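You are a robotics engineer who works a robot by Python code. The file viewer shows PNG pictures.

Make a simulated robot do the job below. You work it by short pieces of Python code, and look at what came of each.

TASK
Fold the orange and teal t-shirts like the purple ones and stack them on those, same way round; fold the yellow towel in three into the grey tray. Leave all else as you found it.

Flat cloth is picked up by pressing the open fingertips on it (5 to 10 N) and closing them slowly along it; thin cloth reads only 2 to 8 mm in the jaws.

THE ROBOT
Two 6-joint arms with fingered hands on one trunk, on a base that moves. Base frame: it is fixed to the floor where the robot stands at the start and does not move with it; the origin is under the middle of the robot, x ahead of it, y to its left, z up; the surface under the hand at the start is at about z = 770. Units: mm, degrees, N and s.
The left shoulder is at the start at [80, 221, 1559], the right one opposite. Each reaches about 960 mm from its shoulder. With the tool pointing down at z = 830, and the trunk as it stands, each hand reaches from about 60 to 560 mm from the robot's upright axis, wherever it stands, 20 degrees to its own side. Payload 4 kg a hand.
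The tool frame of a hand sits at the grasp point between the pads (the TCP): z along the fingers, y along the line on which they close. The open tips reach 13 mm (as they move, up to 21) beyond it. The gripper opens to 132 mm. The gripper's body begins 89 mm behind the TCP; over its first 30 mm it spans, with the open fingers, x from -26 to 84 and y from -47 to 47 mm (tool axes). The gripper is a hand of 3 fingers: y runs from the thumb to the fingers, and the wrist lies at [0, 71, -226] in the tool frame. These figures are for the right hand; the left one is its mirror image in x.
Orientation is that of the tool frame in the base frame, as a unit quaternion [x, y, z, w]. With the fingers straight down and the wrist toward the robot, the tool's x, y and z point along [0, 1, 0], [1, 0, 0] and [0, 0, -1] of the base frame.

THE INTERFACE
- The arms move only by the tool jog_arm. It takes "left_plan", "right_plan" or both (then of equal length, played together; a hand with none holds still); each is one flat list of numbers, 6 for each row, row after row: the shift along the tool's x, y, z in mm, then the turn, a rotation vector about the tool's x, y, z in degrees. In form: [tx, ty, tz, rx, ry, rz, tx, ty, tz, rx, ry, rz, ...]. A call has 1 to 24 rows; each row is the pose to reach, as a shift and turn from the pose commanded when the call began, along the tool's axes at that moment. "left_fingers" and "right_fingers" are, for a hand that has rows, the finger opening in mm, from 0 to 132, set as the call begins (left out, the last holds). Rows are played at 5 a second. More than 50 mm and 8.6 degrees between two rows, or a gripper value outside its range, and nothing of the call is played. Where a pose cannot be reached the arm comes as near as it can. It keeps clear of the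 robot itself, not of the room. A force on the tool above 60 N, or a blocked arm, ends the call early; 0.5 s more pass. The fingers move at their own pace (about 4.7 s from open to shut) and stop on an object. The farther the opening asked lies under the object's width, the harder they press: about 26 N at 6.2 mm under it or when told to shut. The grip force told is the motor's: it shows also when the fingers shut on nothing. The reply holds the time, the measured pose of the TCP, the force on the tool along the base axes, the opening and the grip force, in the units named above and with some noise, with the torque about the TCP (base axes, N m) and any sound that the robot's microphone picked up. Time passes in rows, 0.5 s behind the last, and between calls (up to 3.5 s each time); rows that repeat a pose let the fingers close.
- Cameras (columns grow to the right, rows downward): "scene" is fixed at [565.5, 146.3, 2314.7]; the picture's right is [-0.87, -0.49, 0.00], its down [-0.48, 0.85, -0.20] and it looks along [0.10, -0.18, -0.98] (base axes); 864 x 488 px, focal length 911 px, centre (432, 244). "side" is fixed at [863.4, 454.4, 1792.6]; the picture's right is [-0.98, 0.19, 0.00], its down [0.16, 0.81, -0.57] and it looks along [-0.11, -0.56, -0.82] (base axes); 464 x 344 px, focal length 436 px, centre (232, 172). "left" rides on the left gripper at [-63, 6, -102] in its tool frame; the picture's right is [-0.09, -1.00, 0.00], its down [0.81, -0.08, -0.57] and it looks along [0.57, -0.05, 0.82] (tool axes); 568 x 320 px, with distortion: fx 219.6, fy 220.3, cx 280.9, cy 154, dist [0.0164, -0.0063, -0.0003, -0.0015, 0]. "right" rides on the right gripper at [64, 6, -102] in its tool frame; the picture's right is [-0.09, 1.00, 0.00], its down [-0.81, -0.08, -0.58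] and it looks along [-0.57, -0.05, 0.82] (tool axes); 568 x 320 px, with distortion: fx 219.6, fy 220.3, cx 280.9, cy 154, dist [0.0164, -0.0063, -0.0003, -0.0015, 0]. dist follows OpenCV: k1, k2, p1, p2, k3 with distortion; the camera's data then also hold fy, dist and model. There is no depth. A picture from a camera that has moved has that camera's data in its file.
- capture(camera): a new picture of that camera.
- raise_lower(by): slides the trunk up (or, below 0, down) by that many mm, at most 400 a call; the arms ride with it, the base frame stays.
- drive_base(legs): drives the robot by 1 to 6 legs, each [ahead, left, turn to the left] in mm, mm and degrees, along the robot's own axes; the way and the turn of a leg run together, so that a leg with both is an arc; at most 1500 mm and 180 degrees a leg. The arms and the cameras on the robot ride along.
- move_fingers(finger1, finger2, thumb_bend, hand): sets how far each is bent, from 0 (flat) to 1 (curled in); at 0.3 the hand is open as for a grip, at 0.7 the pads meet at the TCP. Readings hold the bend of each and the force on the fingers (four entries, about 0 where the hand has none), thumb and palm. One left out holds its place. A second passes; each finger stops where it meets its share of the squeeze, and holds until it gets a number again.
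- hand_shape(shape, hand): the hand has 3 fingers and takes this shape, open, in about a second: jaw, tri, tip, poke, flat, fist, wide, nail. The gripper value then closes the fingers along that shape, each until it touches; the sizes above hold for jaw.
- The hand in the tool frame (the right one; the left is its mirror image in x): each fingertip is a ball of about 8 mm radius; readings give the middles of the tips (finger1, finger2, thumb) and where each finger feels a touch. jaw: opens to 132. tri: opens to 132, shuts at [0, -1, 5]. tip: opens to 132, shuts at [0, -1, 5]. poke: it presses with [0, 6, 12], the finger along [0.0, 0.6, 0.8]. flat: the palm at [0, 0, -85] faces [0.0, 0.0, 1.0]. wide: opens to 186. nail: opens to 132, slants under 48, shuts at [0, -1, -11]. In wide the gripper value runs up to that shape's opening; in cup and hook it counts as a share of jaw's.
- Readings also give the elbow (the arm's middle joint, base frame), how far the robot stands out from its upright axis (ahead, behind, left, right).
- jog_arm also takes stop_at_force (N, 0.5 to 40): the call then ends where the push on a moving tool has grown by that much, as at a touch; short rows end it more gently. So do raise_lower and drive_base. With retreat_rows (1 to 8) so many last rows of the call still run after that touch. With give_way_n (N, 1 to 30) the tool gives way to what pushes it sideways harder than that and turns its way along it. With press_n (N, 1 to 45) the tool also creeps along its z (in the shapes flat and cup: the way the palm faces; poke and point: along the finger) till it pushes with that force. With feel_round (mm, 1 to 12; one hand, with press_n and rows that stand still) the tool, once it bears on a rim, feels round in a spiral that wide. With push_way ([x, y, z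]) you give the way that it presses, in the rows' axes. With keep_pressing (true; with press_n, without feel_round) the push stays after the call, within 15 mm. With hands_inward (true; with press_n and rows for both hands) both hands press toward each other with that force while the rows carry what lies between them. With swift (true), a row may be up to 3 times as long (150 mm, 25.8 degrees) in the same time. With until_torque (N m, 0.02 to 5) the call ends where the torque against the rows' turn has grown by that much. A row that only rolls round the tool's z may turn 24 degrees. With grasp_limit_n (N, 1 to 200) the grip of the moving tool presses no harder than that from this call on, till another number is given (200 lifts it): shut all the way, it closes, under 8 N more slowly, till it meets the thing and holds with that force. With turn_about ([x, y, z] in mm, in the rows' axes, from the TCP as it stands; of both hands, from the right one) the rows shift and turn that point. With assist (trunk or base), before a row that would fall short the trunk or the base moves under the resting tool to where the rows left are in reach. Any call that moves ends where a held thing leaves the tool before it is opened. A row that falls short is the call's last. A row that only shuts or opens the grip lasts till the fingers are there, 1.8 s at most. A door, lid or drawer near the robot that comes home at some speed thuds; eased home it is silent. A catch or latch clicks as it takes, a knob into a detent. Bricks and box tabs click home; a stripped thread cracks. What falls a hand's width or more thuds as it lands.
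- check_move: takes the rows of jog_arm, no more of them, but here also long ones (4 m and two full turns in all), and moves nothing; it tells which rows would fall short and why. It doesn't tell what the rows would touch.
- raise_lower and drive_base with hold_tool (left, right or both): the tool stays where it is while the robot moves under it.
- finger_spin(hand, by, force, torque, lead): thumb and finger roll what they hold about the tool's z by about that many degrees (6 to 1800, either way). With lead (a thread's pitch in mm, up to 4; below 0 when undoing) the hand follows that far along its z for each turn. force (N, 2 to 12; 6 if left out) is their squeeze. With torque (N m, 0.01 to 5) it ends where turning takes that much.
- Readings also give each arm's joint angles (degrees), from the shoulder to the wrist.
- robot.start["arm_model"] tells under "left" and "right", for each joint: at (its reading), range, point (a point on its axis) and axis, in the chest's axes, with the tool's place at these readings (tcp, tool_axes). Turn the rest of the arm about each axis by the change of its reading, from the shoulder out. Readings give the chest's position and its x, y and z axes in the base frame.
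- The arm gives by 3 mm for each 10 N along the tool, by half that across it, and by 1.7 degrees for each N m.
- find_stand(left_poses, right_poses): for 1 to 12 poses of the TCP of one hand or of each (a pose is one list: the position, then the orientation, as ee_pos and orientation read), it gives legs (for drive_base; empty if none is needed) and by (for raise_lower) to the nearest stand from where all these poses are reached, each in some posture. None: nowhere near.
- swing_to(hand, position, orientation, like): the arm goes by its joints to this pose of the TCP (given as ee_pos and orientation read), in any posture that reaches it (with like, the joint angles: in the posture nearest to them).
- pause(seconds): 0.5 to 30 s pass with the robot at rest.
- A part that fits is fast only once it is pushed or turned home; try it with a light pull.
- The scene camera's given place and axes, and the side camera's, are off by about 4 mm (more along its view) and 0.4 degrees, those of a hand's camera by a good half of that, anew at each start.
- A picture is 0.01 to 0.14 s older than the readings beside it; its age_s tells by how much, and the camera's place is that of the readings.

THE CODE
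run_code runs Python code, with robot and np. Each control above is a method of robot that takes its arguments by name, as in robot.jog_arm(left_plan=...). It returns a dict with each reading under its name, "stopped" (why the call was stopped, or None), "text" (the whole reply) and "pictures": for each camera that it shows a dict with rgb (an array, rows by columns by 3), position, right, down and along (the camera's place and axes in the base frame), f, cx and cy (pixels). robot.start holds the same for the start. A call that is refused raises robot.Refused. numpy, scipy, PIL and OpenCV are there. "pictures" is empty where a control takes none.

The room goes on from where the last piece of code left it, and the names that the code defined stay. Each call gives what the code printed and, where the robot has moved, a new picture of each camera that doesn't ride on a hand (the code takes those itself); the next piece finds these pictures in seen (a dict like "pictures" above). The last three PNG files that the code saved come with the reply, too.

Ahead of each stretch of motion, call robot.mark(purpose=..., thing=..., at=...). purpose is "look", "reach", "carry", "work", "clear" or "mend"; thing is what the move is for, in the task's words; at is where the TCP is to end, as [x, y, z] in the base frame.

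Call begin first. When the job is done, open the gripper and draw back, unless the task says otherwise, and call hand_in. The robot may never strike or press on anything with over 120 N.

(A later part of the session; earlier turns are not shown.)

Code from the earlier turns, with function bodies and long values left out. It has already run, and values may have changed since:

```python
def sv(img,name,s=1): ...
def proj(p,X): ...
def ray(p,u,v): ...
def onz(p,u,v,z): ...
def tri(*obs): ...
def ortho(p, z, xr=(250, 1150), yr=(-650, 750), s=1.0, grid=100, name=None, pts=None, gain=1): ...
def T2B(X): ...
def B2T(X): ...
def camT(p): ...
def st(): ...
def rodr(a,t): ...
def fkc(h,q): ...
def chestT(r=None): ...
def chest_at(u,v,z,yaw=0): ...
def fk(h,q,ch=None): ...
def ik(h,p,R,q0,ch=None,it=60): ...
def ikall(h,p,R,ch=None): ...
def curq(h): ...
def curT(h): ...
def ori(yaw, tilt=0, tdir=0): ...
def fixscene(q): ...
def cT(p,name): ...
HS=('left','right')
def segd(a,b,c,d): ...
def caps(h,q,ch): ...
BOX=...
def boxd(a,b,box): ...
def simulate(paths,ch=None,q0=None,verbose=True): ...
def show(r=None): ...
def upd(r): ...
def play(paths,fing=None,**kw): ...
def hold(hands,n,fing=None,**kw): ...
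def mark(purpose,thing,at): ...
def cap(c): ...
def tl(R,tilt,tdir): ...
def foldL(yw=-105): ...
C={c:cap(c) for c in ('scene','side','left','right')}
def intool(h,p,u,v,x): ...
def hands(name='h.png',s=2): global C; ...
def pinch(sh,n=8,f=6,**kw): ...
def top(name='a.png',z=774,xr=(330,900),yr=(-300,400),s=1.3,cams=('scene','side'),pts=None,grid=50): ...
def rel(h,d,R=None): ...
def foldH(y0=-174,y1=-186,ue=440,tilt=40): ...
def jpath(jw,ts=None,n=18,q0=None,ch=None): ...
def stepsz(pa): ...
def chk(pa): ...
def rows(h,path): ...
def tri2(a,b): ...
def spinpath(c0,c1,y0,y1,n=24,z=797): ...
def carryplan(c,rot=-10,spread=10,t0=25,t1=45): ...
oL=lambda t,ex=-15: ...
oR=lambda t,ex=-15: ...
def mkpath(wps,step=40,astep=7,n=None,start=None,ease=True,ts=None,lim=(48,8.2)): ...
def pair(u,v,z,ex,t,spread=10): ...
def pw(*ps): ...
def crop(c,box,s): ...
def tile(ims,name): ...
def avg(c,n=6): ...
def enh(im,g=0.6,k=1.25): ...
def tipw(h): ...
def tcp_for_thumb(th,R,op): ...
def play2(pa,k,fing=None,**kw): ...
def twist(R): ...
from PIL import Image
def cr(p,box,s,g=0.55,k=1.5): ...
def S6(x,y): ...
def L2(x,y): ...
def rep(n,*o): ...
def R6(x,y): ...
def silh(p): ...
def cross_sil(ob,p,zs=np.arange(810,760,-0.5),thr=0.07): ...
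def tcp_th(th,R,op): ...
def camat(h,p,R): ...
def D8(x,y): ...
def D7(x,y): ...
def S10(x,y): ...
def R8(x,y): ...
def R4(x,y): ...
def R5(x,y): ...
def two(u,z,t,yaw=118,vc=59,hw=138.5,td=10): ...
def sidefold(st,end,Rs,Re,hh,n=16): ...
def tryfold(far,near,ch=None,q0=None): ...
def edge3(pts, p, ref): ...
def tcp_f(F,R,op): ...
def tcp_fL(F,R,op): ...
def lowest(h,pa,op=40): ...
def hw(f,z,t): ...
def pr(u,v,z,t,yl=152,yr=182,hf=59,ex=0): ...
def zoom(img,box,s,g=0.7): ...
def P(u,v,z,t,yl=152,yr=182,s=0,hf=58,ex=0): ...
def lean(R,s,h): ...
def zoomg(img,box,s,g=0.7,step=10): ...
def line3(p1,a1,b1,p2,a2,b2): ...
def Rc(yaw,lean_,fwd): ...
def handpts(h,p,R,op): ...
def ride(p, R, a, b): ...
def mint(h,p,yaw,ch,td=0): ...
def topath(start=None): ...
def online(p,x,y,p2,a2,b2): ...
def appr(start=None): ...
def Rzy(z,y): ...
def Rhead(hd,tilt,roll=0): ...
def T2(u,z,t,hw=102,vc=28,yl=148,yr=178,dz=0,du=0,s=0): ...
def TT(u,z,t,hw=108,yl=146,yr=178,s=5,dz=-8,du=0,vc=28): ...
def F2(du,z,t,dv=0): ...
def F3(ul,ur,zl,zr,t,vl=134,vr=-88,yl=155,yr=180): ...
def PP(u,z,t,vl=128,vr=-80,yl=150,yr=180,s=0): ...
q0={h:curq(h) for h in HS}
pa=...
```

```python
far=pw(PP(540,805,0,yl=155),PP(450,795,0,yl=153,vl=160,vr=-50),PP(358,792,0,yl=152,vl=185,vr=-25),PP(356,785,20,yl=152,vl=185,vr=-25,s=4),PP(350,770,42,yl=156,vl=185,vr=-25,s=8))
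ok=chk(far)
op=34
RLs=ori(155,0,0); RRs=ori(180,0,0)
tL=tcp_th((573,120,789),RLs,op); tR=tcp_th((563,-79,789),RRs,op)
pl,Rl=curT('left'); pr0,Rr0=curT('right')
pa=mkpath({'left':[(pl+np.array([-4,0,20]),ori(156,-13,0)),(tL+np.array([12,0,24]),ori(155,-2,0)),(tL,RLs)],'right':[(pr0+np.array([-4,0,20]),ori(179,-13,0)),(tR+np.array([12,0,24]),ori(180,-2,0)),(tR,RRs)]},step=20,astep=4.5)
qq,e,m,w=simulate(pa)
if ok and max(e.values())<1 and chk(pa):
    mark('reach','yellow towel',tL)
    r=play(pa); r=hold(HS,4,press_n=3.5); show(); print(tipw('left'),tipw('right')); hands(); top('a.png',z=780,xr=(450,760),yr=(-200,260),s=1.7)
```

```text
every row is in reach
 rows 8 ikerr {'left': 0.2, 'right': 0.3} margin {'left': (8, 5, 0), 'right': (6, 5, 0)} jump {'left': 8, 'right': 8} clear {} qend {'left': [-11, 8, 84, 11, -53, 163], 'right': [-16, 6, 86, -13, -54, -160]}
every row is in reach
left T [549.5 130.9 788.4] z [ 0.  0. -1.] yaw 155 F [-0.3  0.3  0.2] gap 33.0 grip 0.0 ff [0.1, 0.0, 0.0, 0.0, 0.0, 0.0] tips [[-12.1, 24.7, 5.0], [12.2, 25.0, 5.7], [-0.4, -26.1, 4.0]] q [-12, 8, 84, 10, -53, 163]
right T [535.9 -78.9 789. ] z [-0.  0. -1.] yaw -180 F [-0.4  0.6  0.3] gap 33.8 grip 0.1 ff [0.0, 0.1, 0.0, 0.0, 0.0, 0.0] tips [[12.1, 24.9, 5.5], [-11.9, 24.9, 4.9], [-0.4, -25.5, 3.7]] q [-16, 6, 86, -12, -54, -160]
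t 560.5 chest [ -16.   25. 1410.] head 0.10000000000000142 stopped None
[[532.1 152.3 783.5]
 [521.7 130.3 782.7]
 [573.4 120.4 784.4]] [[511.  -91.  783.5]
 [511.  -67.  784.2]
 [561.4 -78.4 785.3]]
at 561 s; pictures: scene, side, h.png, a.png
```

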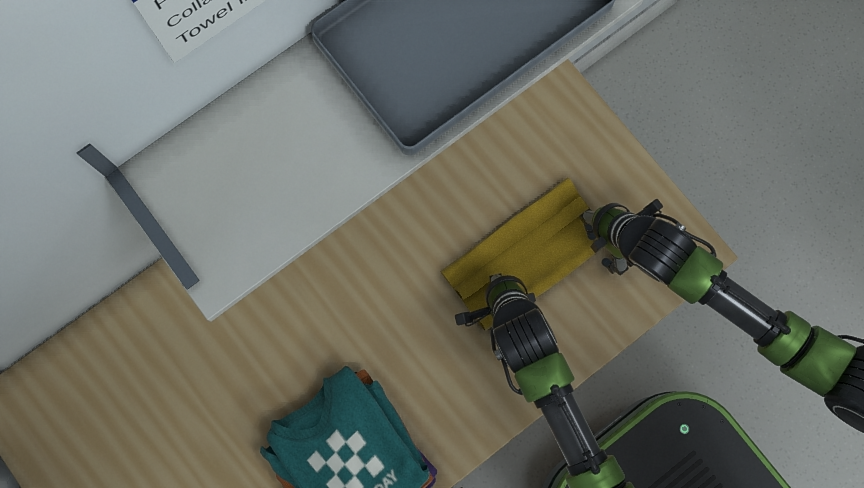

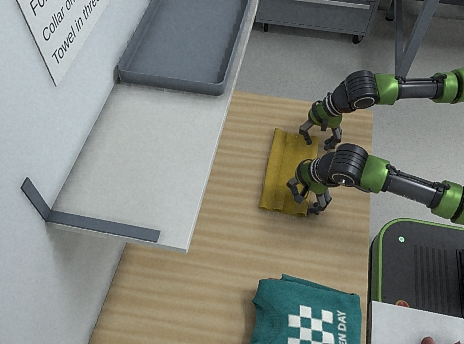

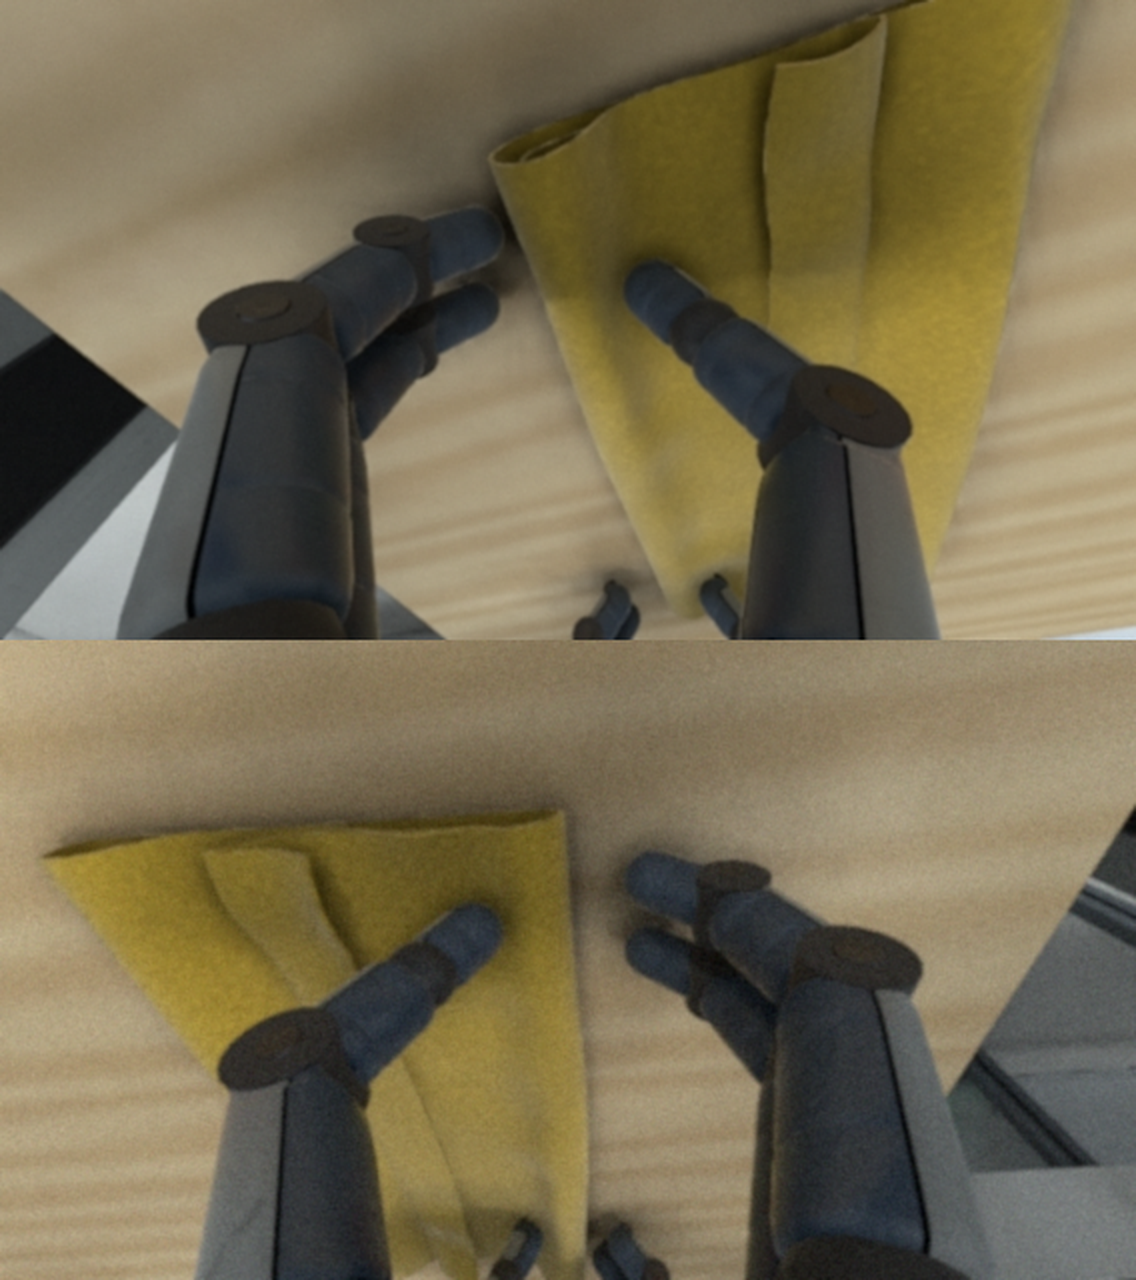

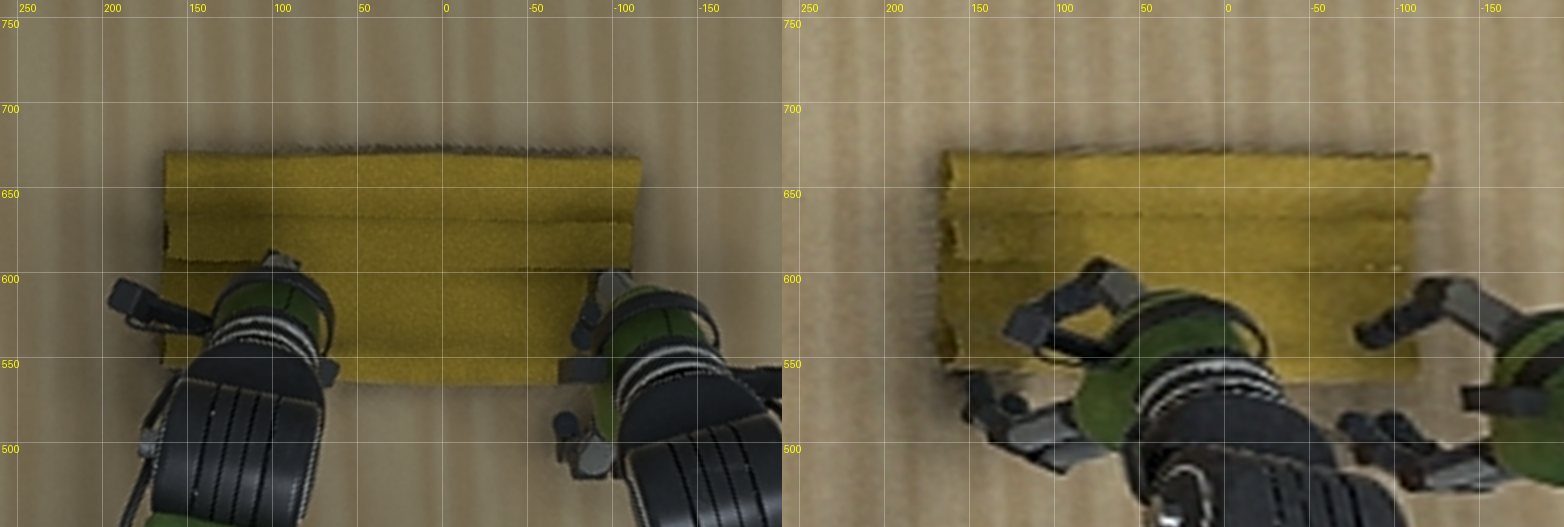

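```python
RLs=ori(154,5,154); RRs=ori(180,5,180)
thL=tipw('left')[2]; thR=tipw('right')[2]
pa=mkpath({'left':[(tcp_th(thL+np.array([0,0,-1.5]),RLs,op),RLs)],'right':[(tcp_th(thR+np.array([0,0,-2]),RRs,op),RRs)]},n=2)
for h in HS: pa[h]+=pa[h][-1:]*2
mark('carry','yellow towel',(358,185,790))
r=play(pa,press_n=3.5); show(); 
thL=tipw('left')[2]; thR=tipw('right')[2]; print(thL,thR)
dL=np.array([-192,56,0.]); dR=np.array([-184,56,0.])
RLe=ori(151,5,151)
pa=mkpath({'left':[(tcp_th(thL+dL,RLe,op),RLe)],'right':[(curT('right')[0]+dR,RRs)]},step=22)
qq,e,m,w=simulate(pa)
if max(e.values())<1 and chk(pa):
    r=play(pa,press_n=3.5); show(); print(tipw('left'),tipw('right')); hands(); top('a.png',z=776,xr=(300,600),yr=(-150,300),s=1.7)
```

```text
left T [551.  131.2 788.2] z [-0.07  0.03 -1.  ] yaw 154 F [-0.9 -0.   3.5] gap 33.8 grip 0.1 ff [0.0, 0.0, 0.1, 0.1, 0.1, 0.1] tips [[-12.1, 24.7, 5.0], [12.2, 25.0, 5.7], [-0.4, -26.1, 4.0]] q [-12, 11, 81, 10, -57, 163]
right T [536.8 -78.7 788.6] z [-0.08 -0.   -1.  ] yaw 180 F [0.3 0.3 4. ] gap 34.2 grip 0.0 ff [0.1, 0.0, 0.0, 0.1, 0.0, 0.0] tips [[12.1, 24.9, 5.5], [-11.9, 24.9, 4.9], [-0.4, -25.5, 3.7]] q [-16, 9, 84, -11, -58, -161]
t 561.9 chest [ -16.   25. 1410.] head 0.10000000000000142 stopped None
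[574.3 120.3 782.1] [562.  -78.5 782.9]
 rows 11 ikerr {'left': 0.1, 'right': 0.2} margin {'left': (9, 5, 0), 'right': (12, 5, 0)} jump {'left': 4, 'right': 3} clear {} qend {'left': [-7, -19, 111, 14, -60, 155], 'right': [-35, -13, 106, -21, -65, -140]}
every row is in reach
left T [360.1 188.8 787.7] z [-0.07  0.04 -1.  ] yaw 151 F [ 0.7 -0.4  3.6] gap 35.5 grip 0.0 ff [0.1, 0.0, 0.0, 0.0, 0.0, 0.0] tips [[-12.1, 24.7, 5.0], [12.2, 25.0, 5.7], [-0.1, -27.1, 4.1]] q [-7, -19, 112, 14, -60, 155]
right T [351.7 -23.8 791.1] z [-0.09  0.   -1.  ] yaw -180 F [0.2 0.4 0.9] gap 34.7 grip 0.0 ff [0.0, 0.0, 0.1, 0.1, 0.0, 0.0] tips [[12.1, 24.9, 5.5], [-11.9, 24.9, 4.9], [-0.4, -25.5, 3.7]] q [-36, -13, 107, -21, -66, -141]
t 564.8 chest [ -17.   25. 1410.] head 0.10000000000000142 stopped None
[[343.9 211.4 784.8]
 [331.9 190.3 784.1]
 [383.5 176.1 781.3]] [[326.4 -36.  787.9]
 [326.4 -12.  788.6]
 [376.7 -23.3 785. ]]
at 565 s; pictures: scene, side, h.png, a.png
```

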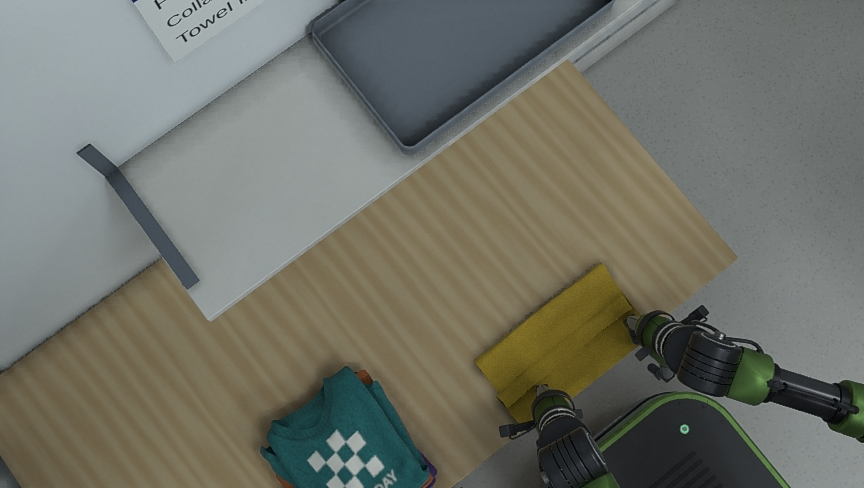

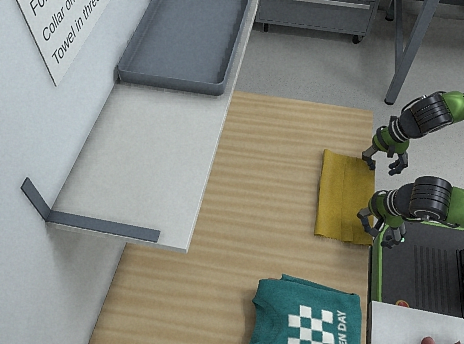

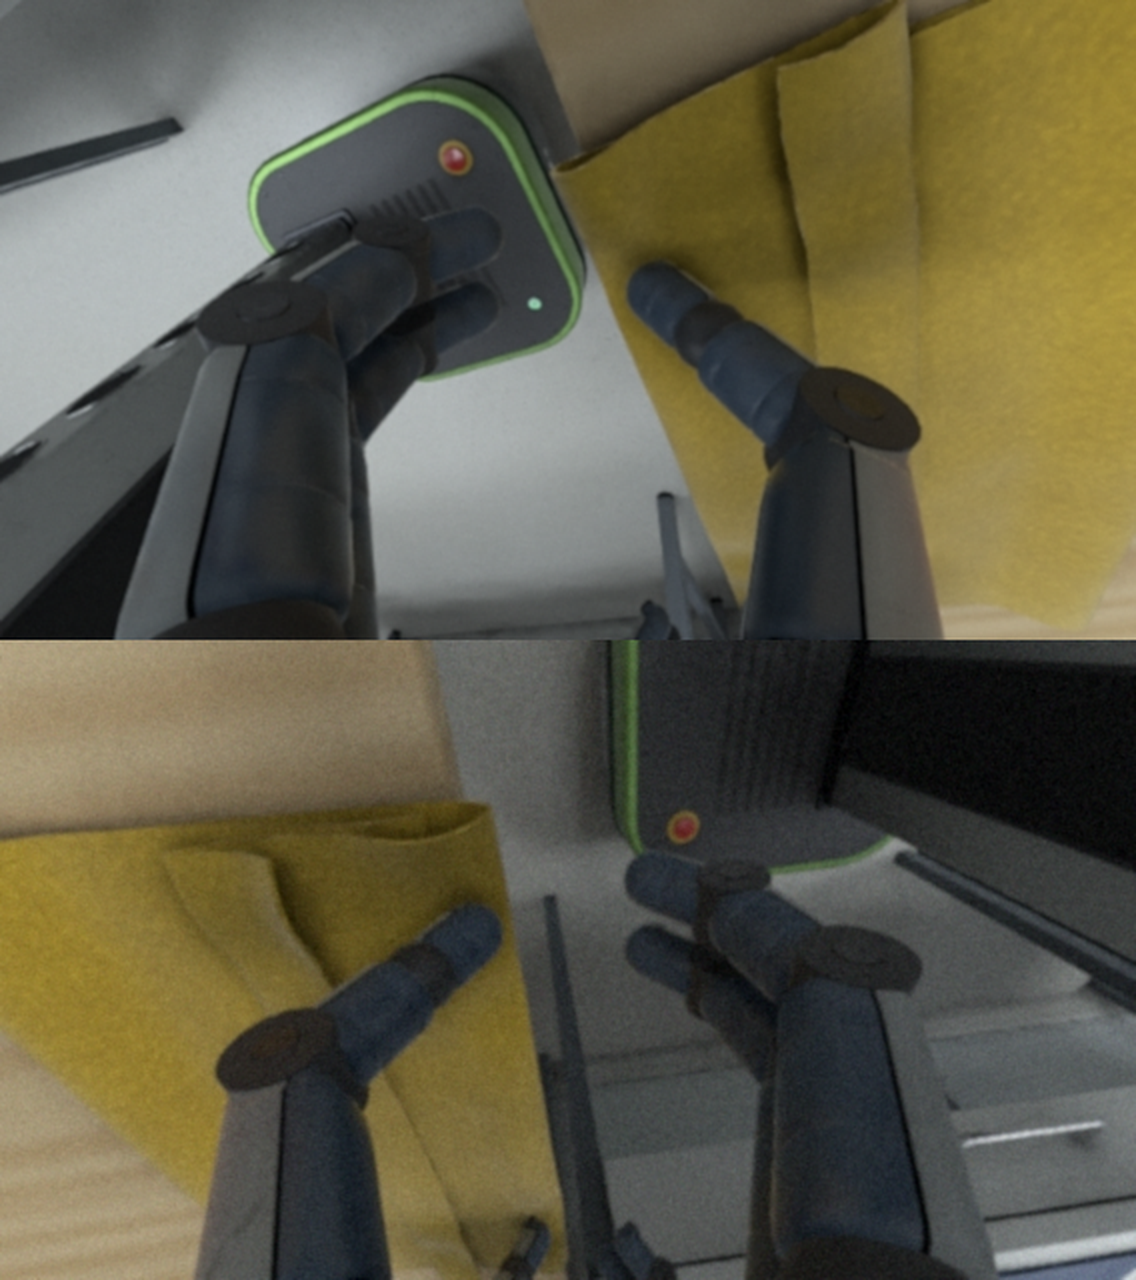

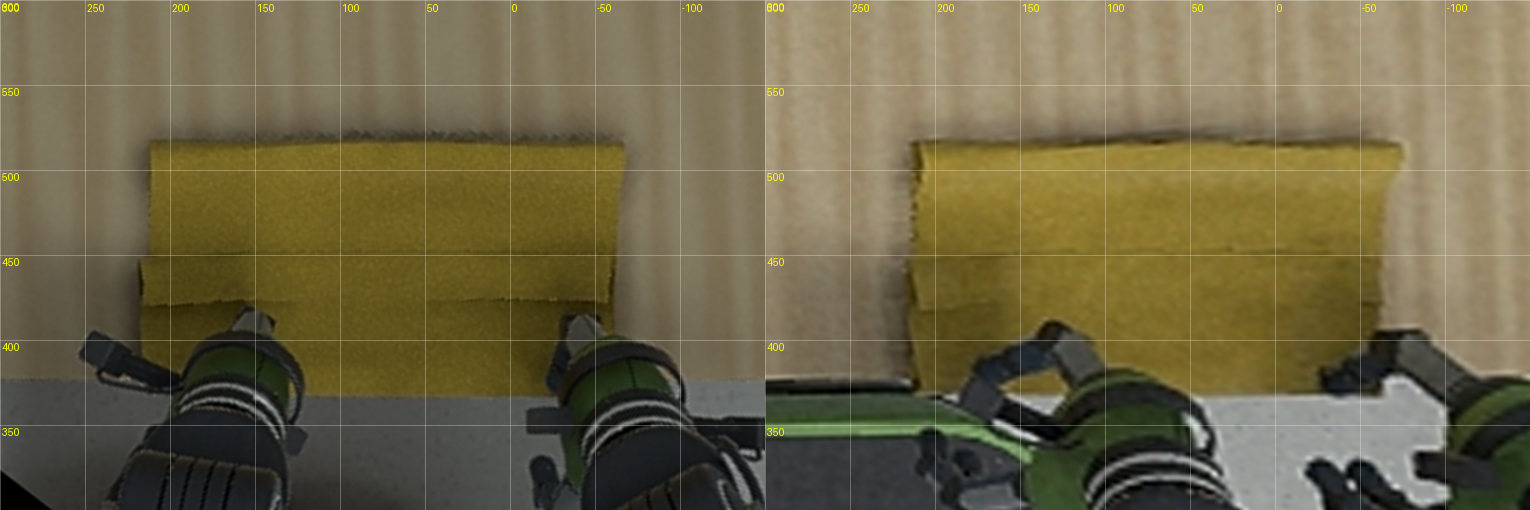

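```python
import inspect
show()
```

```text
left T [360.1 188.8 787.7] z [-0.07  0.04 -1.  ] yaw 151 F [ 0.7 -0.4  3.6] gap 35.5 grip 0.0 ff [0.1, 0.0, 0.0, 0.0, 0.0, 0.0] tips [[-12.1, 24.7, 5.0], [12.2, 25.0, 5.7], [-0.1, -27.1, 4.1]] q [-7, -19, 112, 14, -60, 155]
right T [351.7 -23.8 791.1] z [-0.09  0.   -1.  ] yaw -180 F [0.2 0.4 0.9] gap 34.7 grip 0.0 ff [0.0, 0.0, 0.1, 0.1, 0.0, 0.0] tips [[12.1, 24.9, 5.5], [-11.9, 24.9, 4.9], [-0.4, -25.5, 3.7]] q [-36, -13, 107, -21, -66, -141]
t 564.8 chest [ -17.   25. 1410.] head 0.10000000000000142 stopped None
at 565 s; pictures: none, as the robot has not moved
```

```python
hands()
top('a.png',z=778,xr=(320,620),yr=(-150,300),s=2)
sv(C['scene']['rgb'],'b.png',1.5)
print(tipw('left'),tipw('right'))
```

```text
[[343.9 211.4 784.8]
 [331.9 190.3 784.1]
 [383.5 176.1 781.3]] [[326.4 -36.  787.9]
 [326.4 -12.  788.6]
 [376.7 -23.3 785. ]]
at 565 s; pictures: h.png, a.png, b.png
```

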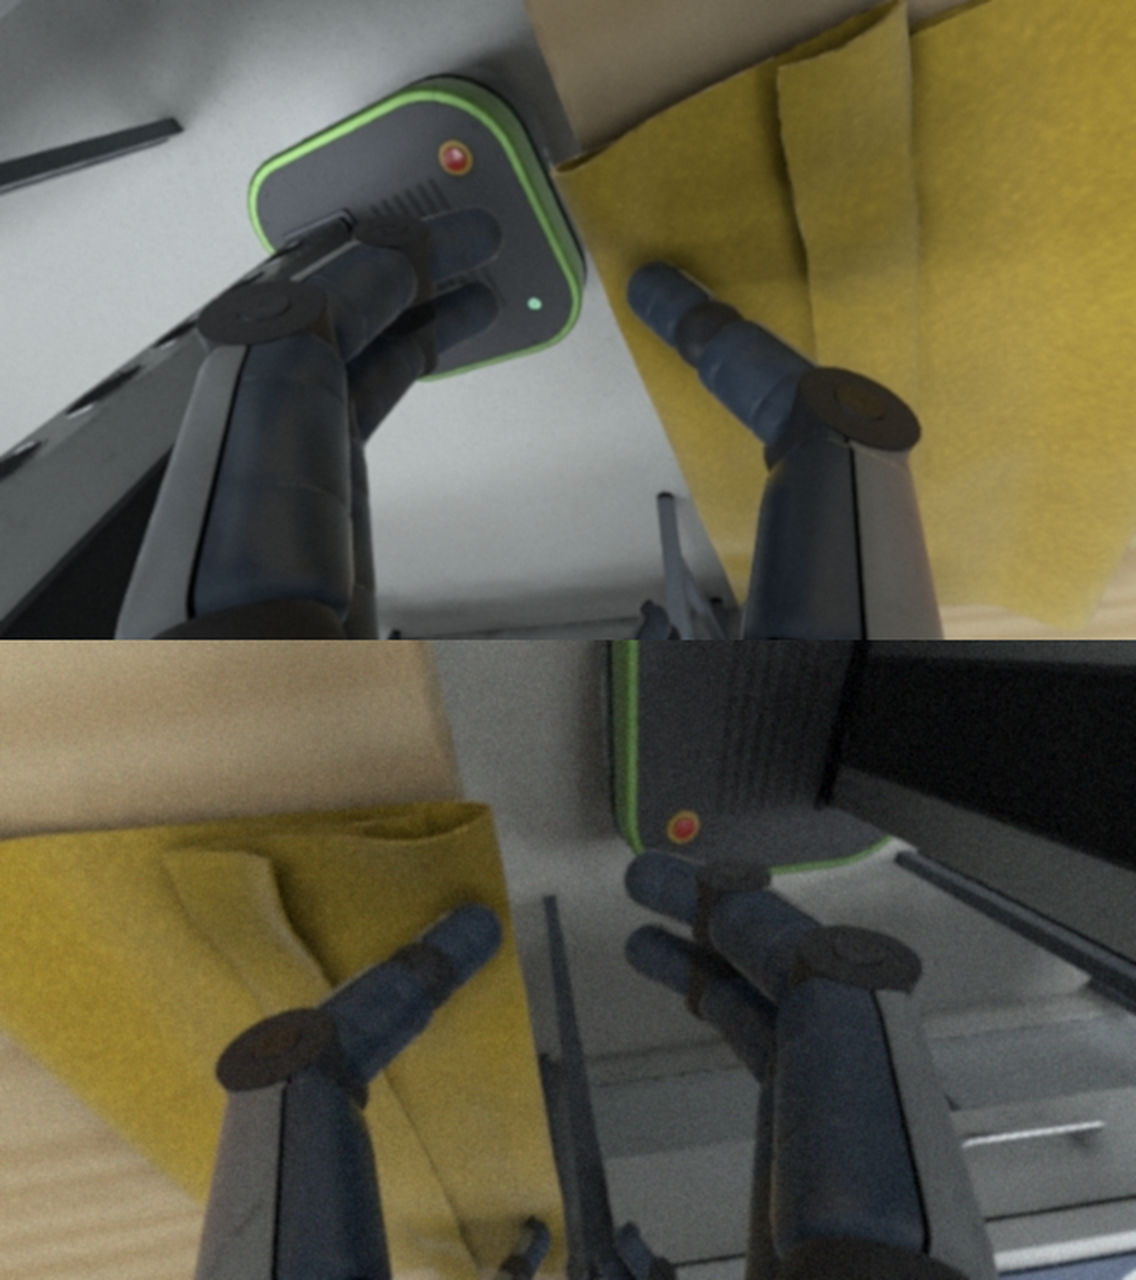

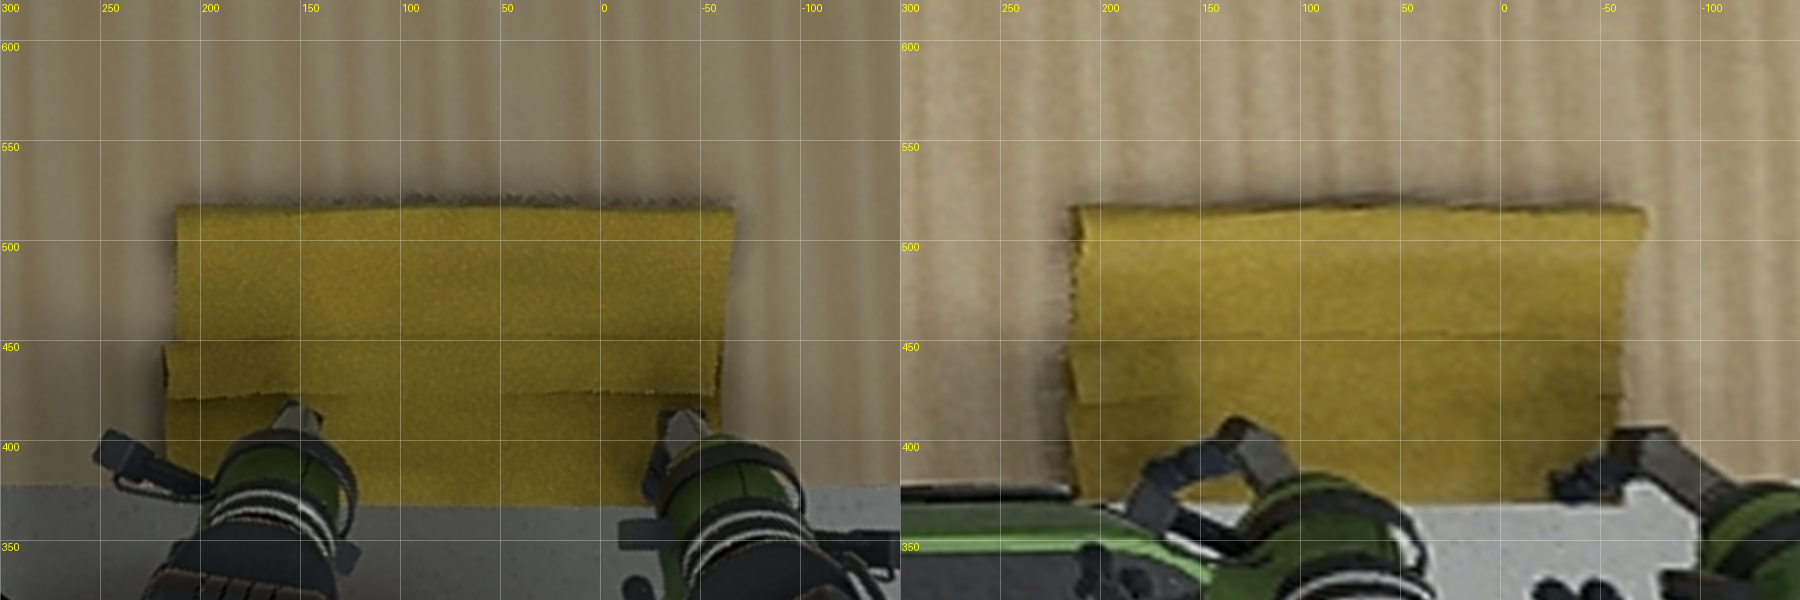

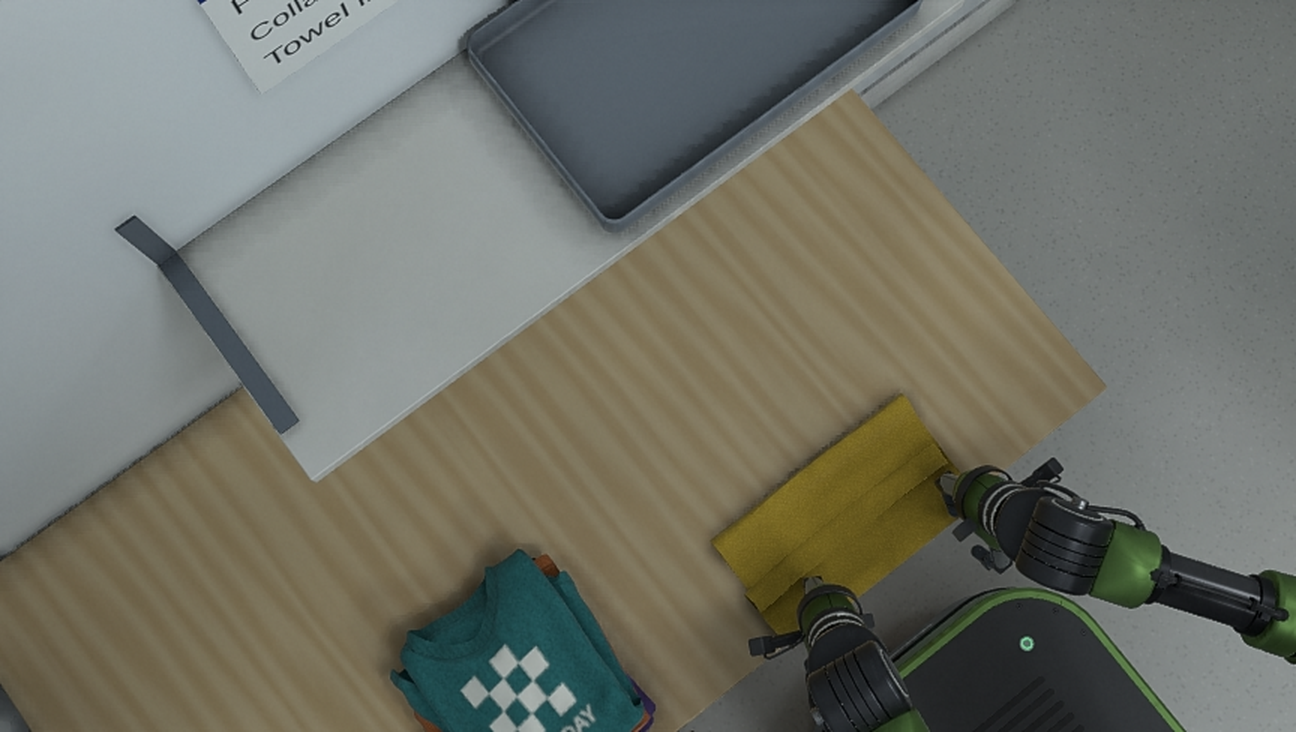

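```python
A=avg('right',6);Bq=avg('left',6)
def zz(im,box,s,g=0.7):
    a=np.array(Image.fromarray(im.astype(np.uint8)).crop(box).resize(((box[2]-box[0])*s,(box[3]-box[1])*s),Image.BICUBIC)).astype(float)
    return (255*(a/255)**g).astype(np.uint8)
ra=A['rgb'] if isinstance(A,dict) else A; la=Bq['rgb'] if isinstance(Bq,dict) else Bq
Image.fromarray(np.vstack([zz(ra,(60,65,270,135),7),zz(la,(265,0,475,100),7)])).save('a.png')
for px in [(247,82),(220,84),(210,88),(165,93),(185,99),(135,108),(82,107)]:
    print(px,np.round(onz(C['right'],px,776)) if True else '')
```

```text
Traceback (most recent call last):
  File "code233", line 8, in <module>
    print(px,np.round(onz(C['right'],px,776)) if True else '')
                      ~~~^^^^^^^^^^^^^^^^^^^
TypeError: onz() missing 1 required positional argument: 'z'
at 565 s; pictures: a.png
```

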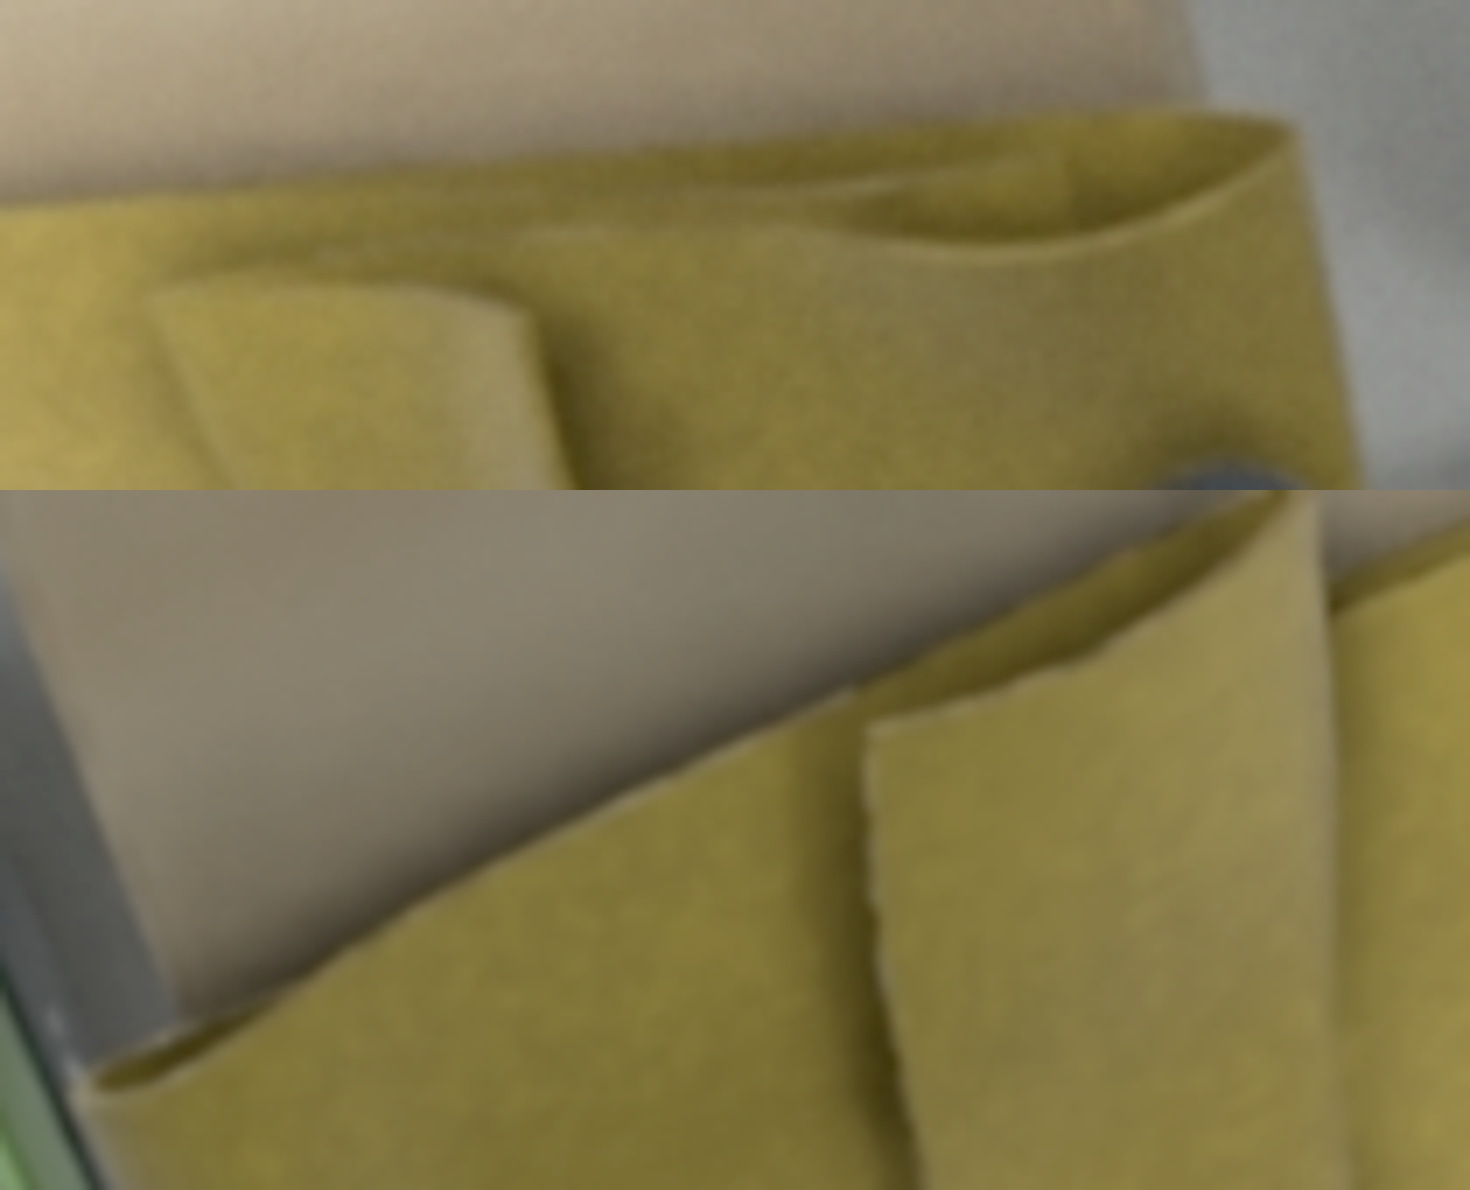

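```python
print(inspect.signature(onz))
for nm,px in [('apex',(245.7,82.9)),('inner',(211.4,86.4)),('lipfree',(135,110)),('lipfold',(82,107)),('tableedge',(232,70))]:
    print(nm,[np.round(onz(C['right'],px[0],px[1],z)) for z in (770,776,782)])
for nm,px in [('apex',(276.5,85)),('lipfree',(389,33)),('lipfold',(453,2)),('tableedge',(289,70))]:
    print(nm,[np.round(onz(C['left'],px[0],px[1],z)) for z in (770,776,782)])
print(BOX)
```

```text
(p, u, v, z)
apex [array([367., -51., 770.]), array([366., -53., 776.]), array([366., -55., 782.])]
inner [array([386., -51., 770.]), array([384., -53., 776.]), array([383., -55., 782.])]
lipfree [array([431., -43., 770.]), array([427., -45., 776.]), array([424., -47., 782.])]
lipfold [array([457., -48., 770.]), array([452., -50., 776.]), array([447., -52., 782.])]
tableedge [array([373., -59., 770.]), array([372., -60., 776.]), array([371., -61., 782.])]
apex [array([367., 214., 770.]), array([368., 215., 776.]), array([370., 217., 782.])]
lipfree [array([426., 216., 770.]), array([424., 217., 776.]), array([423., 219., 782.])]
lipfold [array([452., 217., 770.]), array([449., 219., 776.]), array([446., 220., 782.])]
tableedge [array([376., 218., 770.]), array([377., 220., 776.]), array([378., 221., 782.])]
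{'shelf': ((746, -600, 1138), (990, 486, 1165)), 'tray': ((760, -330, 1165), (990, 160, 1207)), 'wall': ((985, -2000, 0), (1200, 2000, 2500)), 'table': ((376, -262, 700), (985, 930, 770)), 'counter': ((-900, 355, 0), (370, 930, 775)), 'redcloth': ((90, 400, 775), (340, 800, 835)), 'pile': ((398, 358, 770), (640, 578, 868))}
at 565 s; pictures: none, as the robot has not moved
```

```python
def TH(u,z,t,vl=172,vr=-20,yl=152,yr=180,op=35,s=0):
    o={}
    for h,v,y in (('left',vl,yl),('right',vr,yr)):
        R=ori(y,t,0)
        if s:R=lean(R,s,h)
        o[h]=(tcp_th((u,v,z),R,op),R)
    return o
pa=mkpath(pw(TH(392,800,-7),TH(420,806,-11),TH(432,797,-12),TH(434,785,-12)),step=18,astep=4)
q,_,_,_=simulate(pa);chk(pa)
pb=mkpath(pw(TH(496,784,-12),TH(515,800,-16),TH(532,779,-20),TH(495,779,-20)),step=18,astep=4,start=TH(434,785,-12))
simulate(pb,q0=q)
for h in HS:print(h,handpts(h,*TH(434,785,-12)[h],35))
```

```text
rows 6 ikerr {'left': 0.3, 'right': 0.3} margin {'left': (14, 5, 3), 'right': (21, 5, 4)} jump {'left': 4, 'right': 3} clear {} qend {'left': [-5, -6, 101, 17, -70, 157], 'right': [-28, -1, 97, -13, -71, -150]}
every row is in reach
 rows 10 ikerr {'left': 0.1, 'right': 0.1} margin {'left': (15, 5, 0), 'right': (14, 5, 6)} jump {'left': 8, 'right': 8} clear {} qend {'left': [-4, 8, 84, 17, -76, 157], 'right': [-22, 12, 80, -8, -74, -157]}
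left {'thumb': (array([434., 172., 785.]), 8), 'f1': (array([384., 185., 795.]), 8), 'f2': (array([395., 207., 793.]), 8), 'tk': (array([463., 160., 814.]), 13), 'k1': (array([369., 198., 834.]), 13), 'k2': (array([380., 219., 832.]), 13), 'cam': (array([459., 245., 891.]), 22), 'body': (array([434., 184., 897.]), 50), 'wrist': (array([ 398.,  218., 1028.]), 62)}
right {'thumb': (array([434., -20., 785.]), 8), 'f1': (array([384., -32., 795.]), 8), 'f2': (array([384.,  -8., 795.]), 8), 'tk': (array([466., -20., 813.]), 13), 'k1': (array([365., -32., 835.]), 13), 'k2': (array([365.,  -8., 835.]), 13), 'cam': (array([425., -86., 898.]), 22), 'body': (array([431., -20., 898.]), 50), 'wrist': (array([ 387.,  -20., 1031.]), 62)}
at 565 s; pictures: scene, side
```

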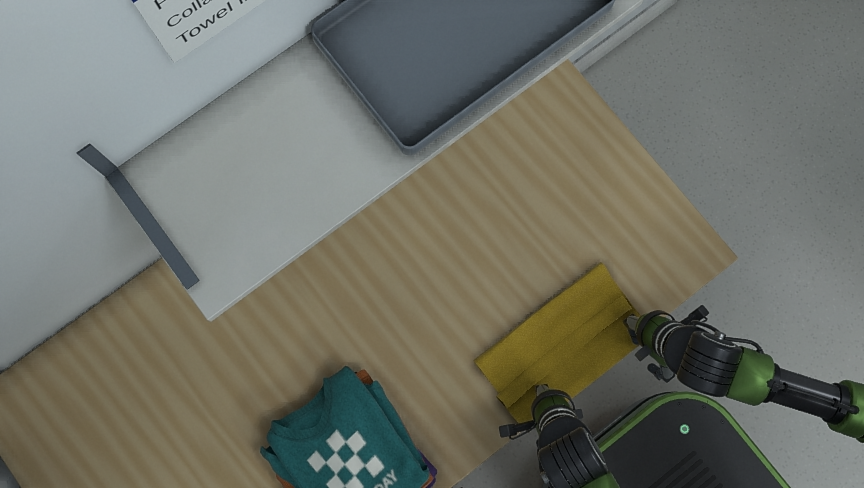

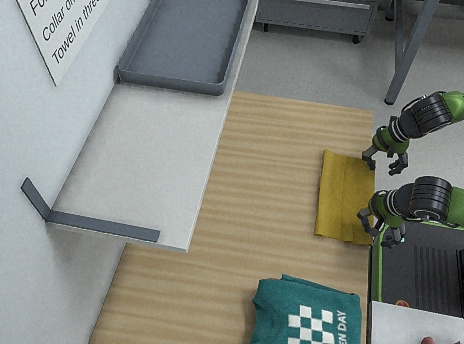

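```python
mark('work','yellow towel',TH(470,784,-12)['left'][0])
r=play(pa);show()
print(tipw('left')[2],tipw('right')[2])
pb=mkpath(pw(TH(470,784,-12)),step=7,astep=4,start=TH(434,785,-12))
r=play(pb,press_n=2);show()
print(tipw('left')[2],tipw('right')[2])
hands();top('a.png',z=778,xr=(320,620),yr=(-150,300),s=2)
```

```text
left T [412.  184.7 793. ] z [-0.21  0.   -0.98] yaw 151 F [-1.1  0.5  1.6] gap 32.0 grip 0.1 ff [0.0, 0.1, 0.0, 0.1, 0.1, 0.1] tips [[-12.1, 24.7, 5.0], [12.2, 25.0, 5.7], [-0.2, -25.2, 4.2]] q [-5, -7, 102, 17, -71, 156]
right T [409.5 -19.6 794.3] z [-0.21 -0.   -0.98] yaw -180 F [-0.4  0.2  1.6] gap 34.7 grip 0.1 ff [0.0, 0.0, 0.1, 0.0, 0.1, 0.0] tips [[12.1, 24.9, 5.5], [-11.9, 24.9, 4.9], [-0.4, -25.5, 3.7]] q [-29, -2, 98, -14, -71, -150]
t 566.6 chest [ -17.   25. 1410.] head 0.10000000000000142 stopped None
[432.8 172.9 784.1] [433.7 -19.1 785.4]
left T [447.2 183.7 791.3] z [-0.21 -0.   -0.98] yaw 151 F [-3.1  0.2  7.9] gap 32.6 grip 0.1 ff [0.0, 0.0, 0.1, 0.0, 0.0, 0.1] tips [[-12.1, 24.7, 5.0], [12.2, 25.0, 5.7], [-0.2, -25.2, 4.2]] q [-4, -1, 96, 17, -70, 156]
right T [444.6 -20.  791.8] z [-0.21  0.   -0.98] yaw 180 F [-2.6  0.1  6.2] gap 33.2 grip 0.1 ff [0.0, 0.1, 0.1, 0.0, 0.0, 0.1] tips [[12.1, 24.9, 5.5], [-11.9, 24.9, 4.9], [-0.2, -25.5, 4.7]] q [-26, 3, 92, -13, -70, -152]
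t 568.7 chest [ -18.   25. 1410.] head 0.10000000000000142 stopped None
[468.1 172.1 782.6] [468.6 -19.8 781.9]
at 569 s; pictures: scene, side, h.png, a.png
```

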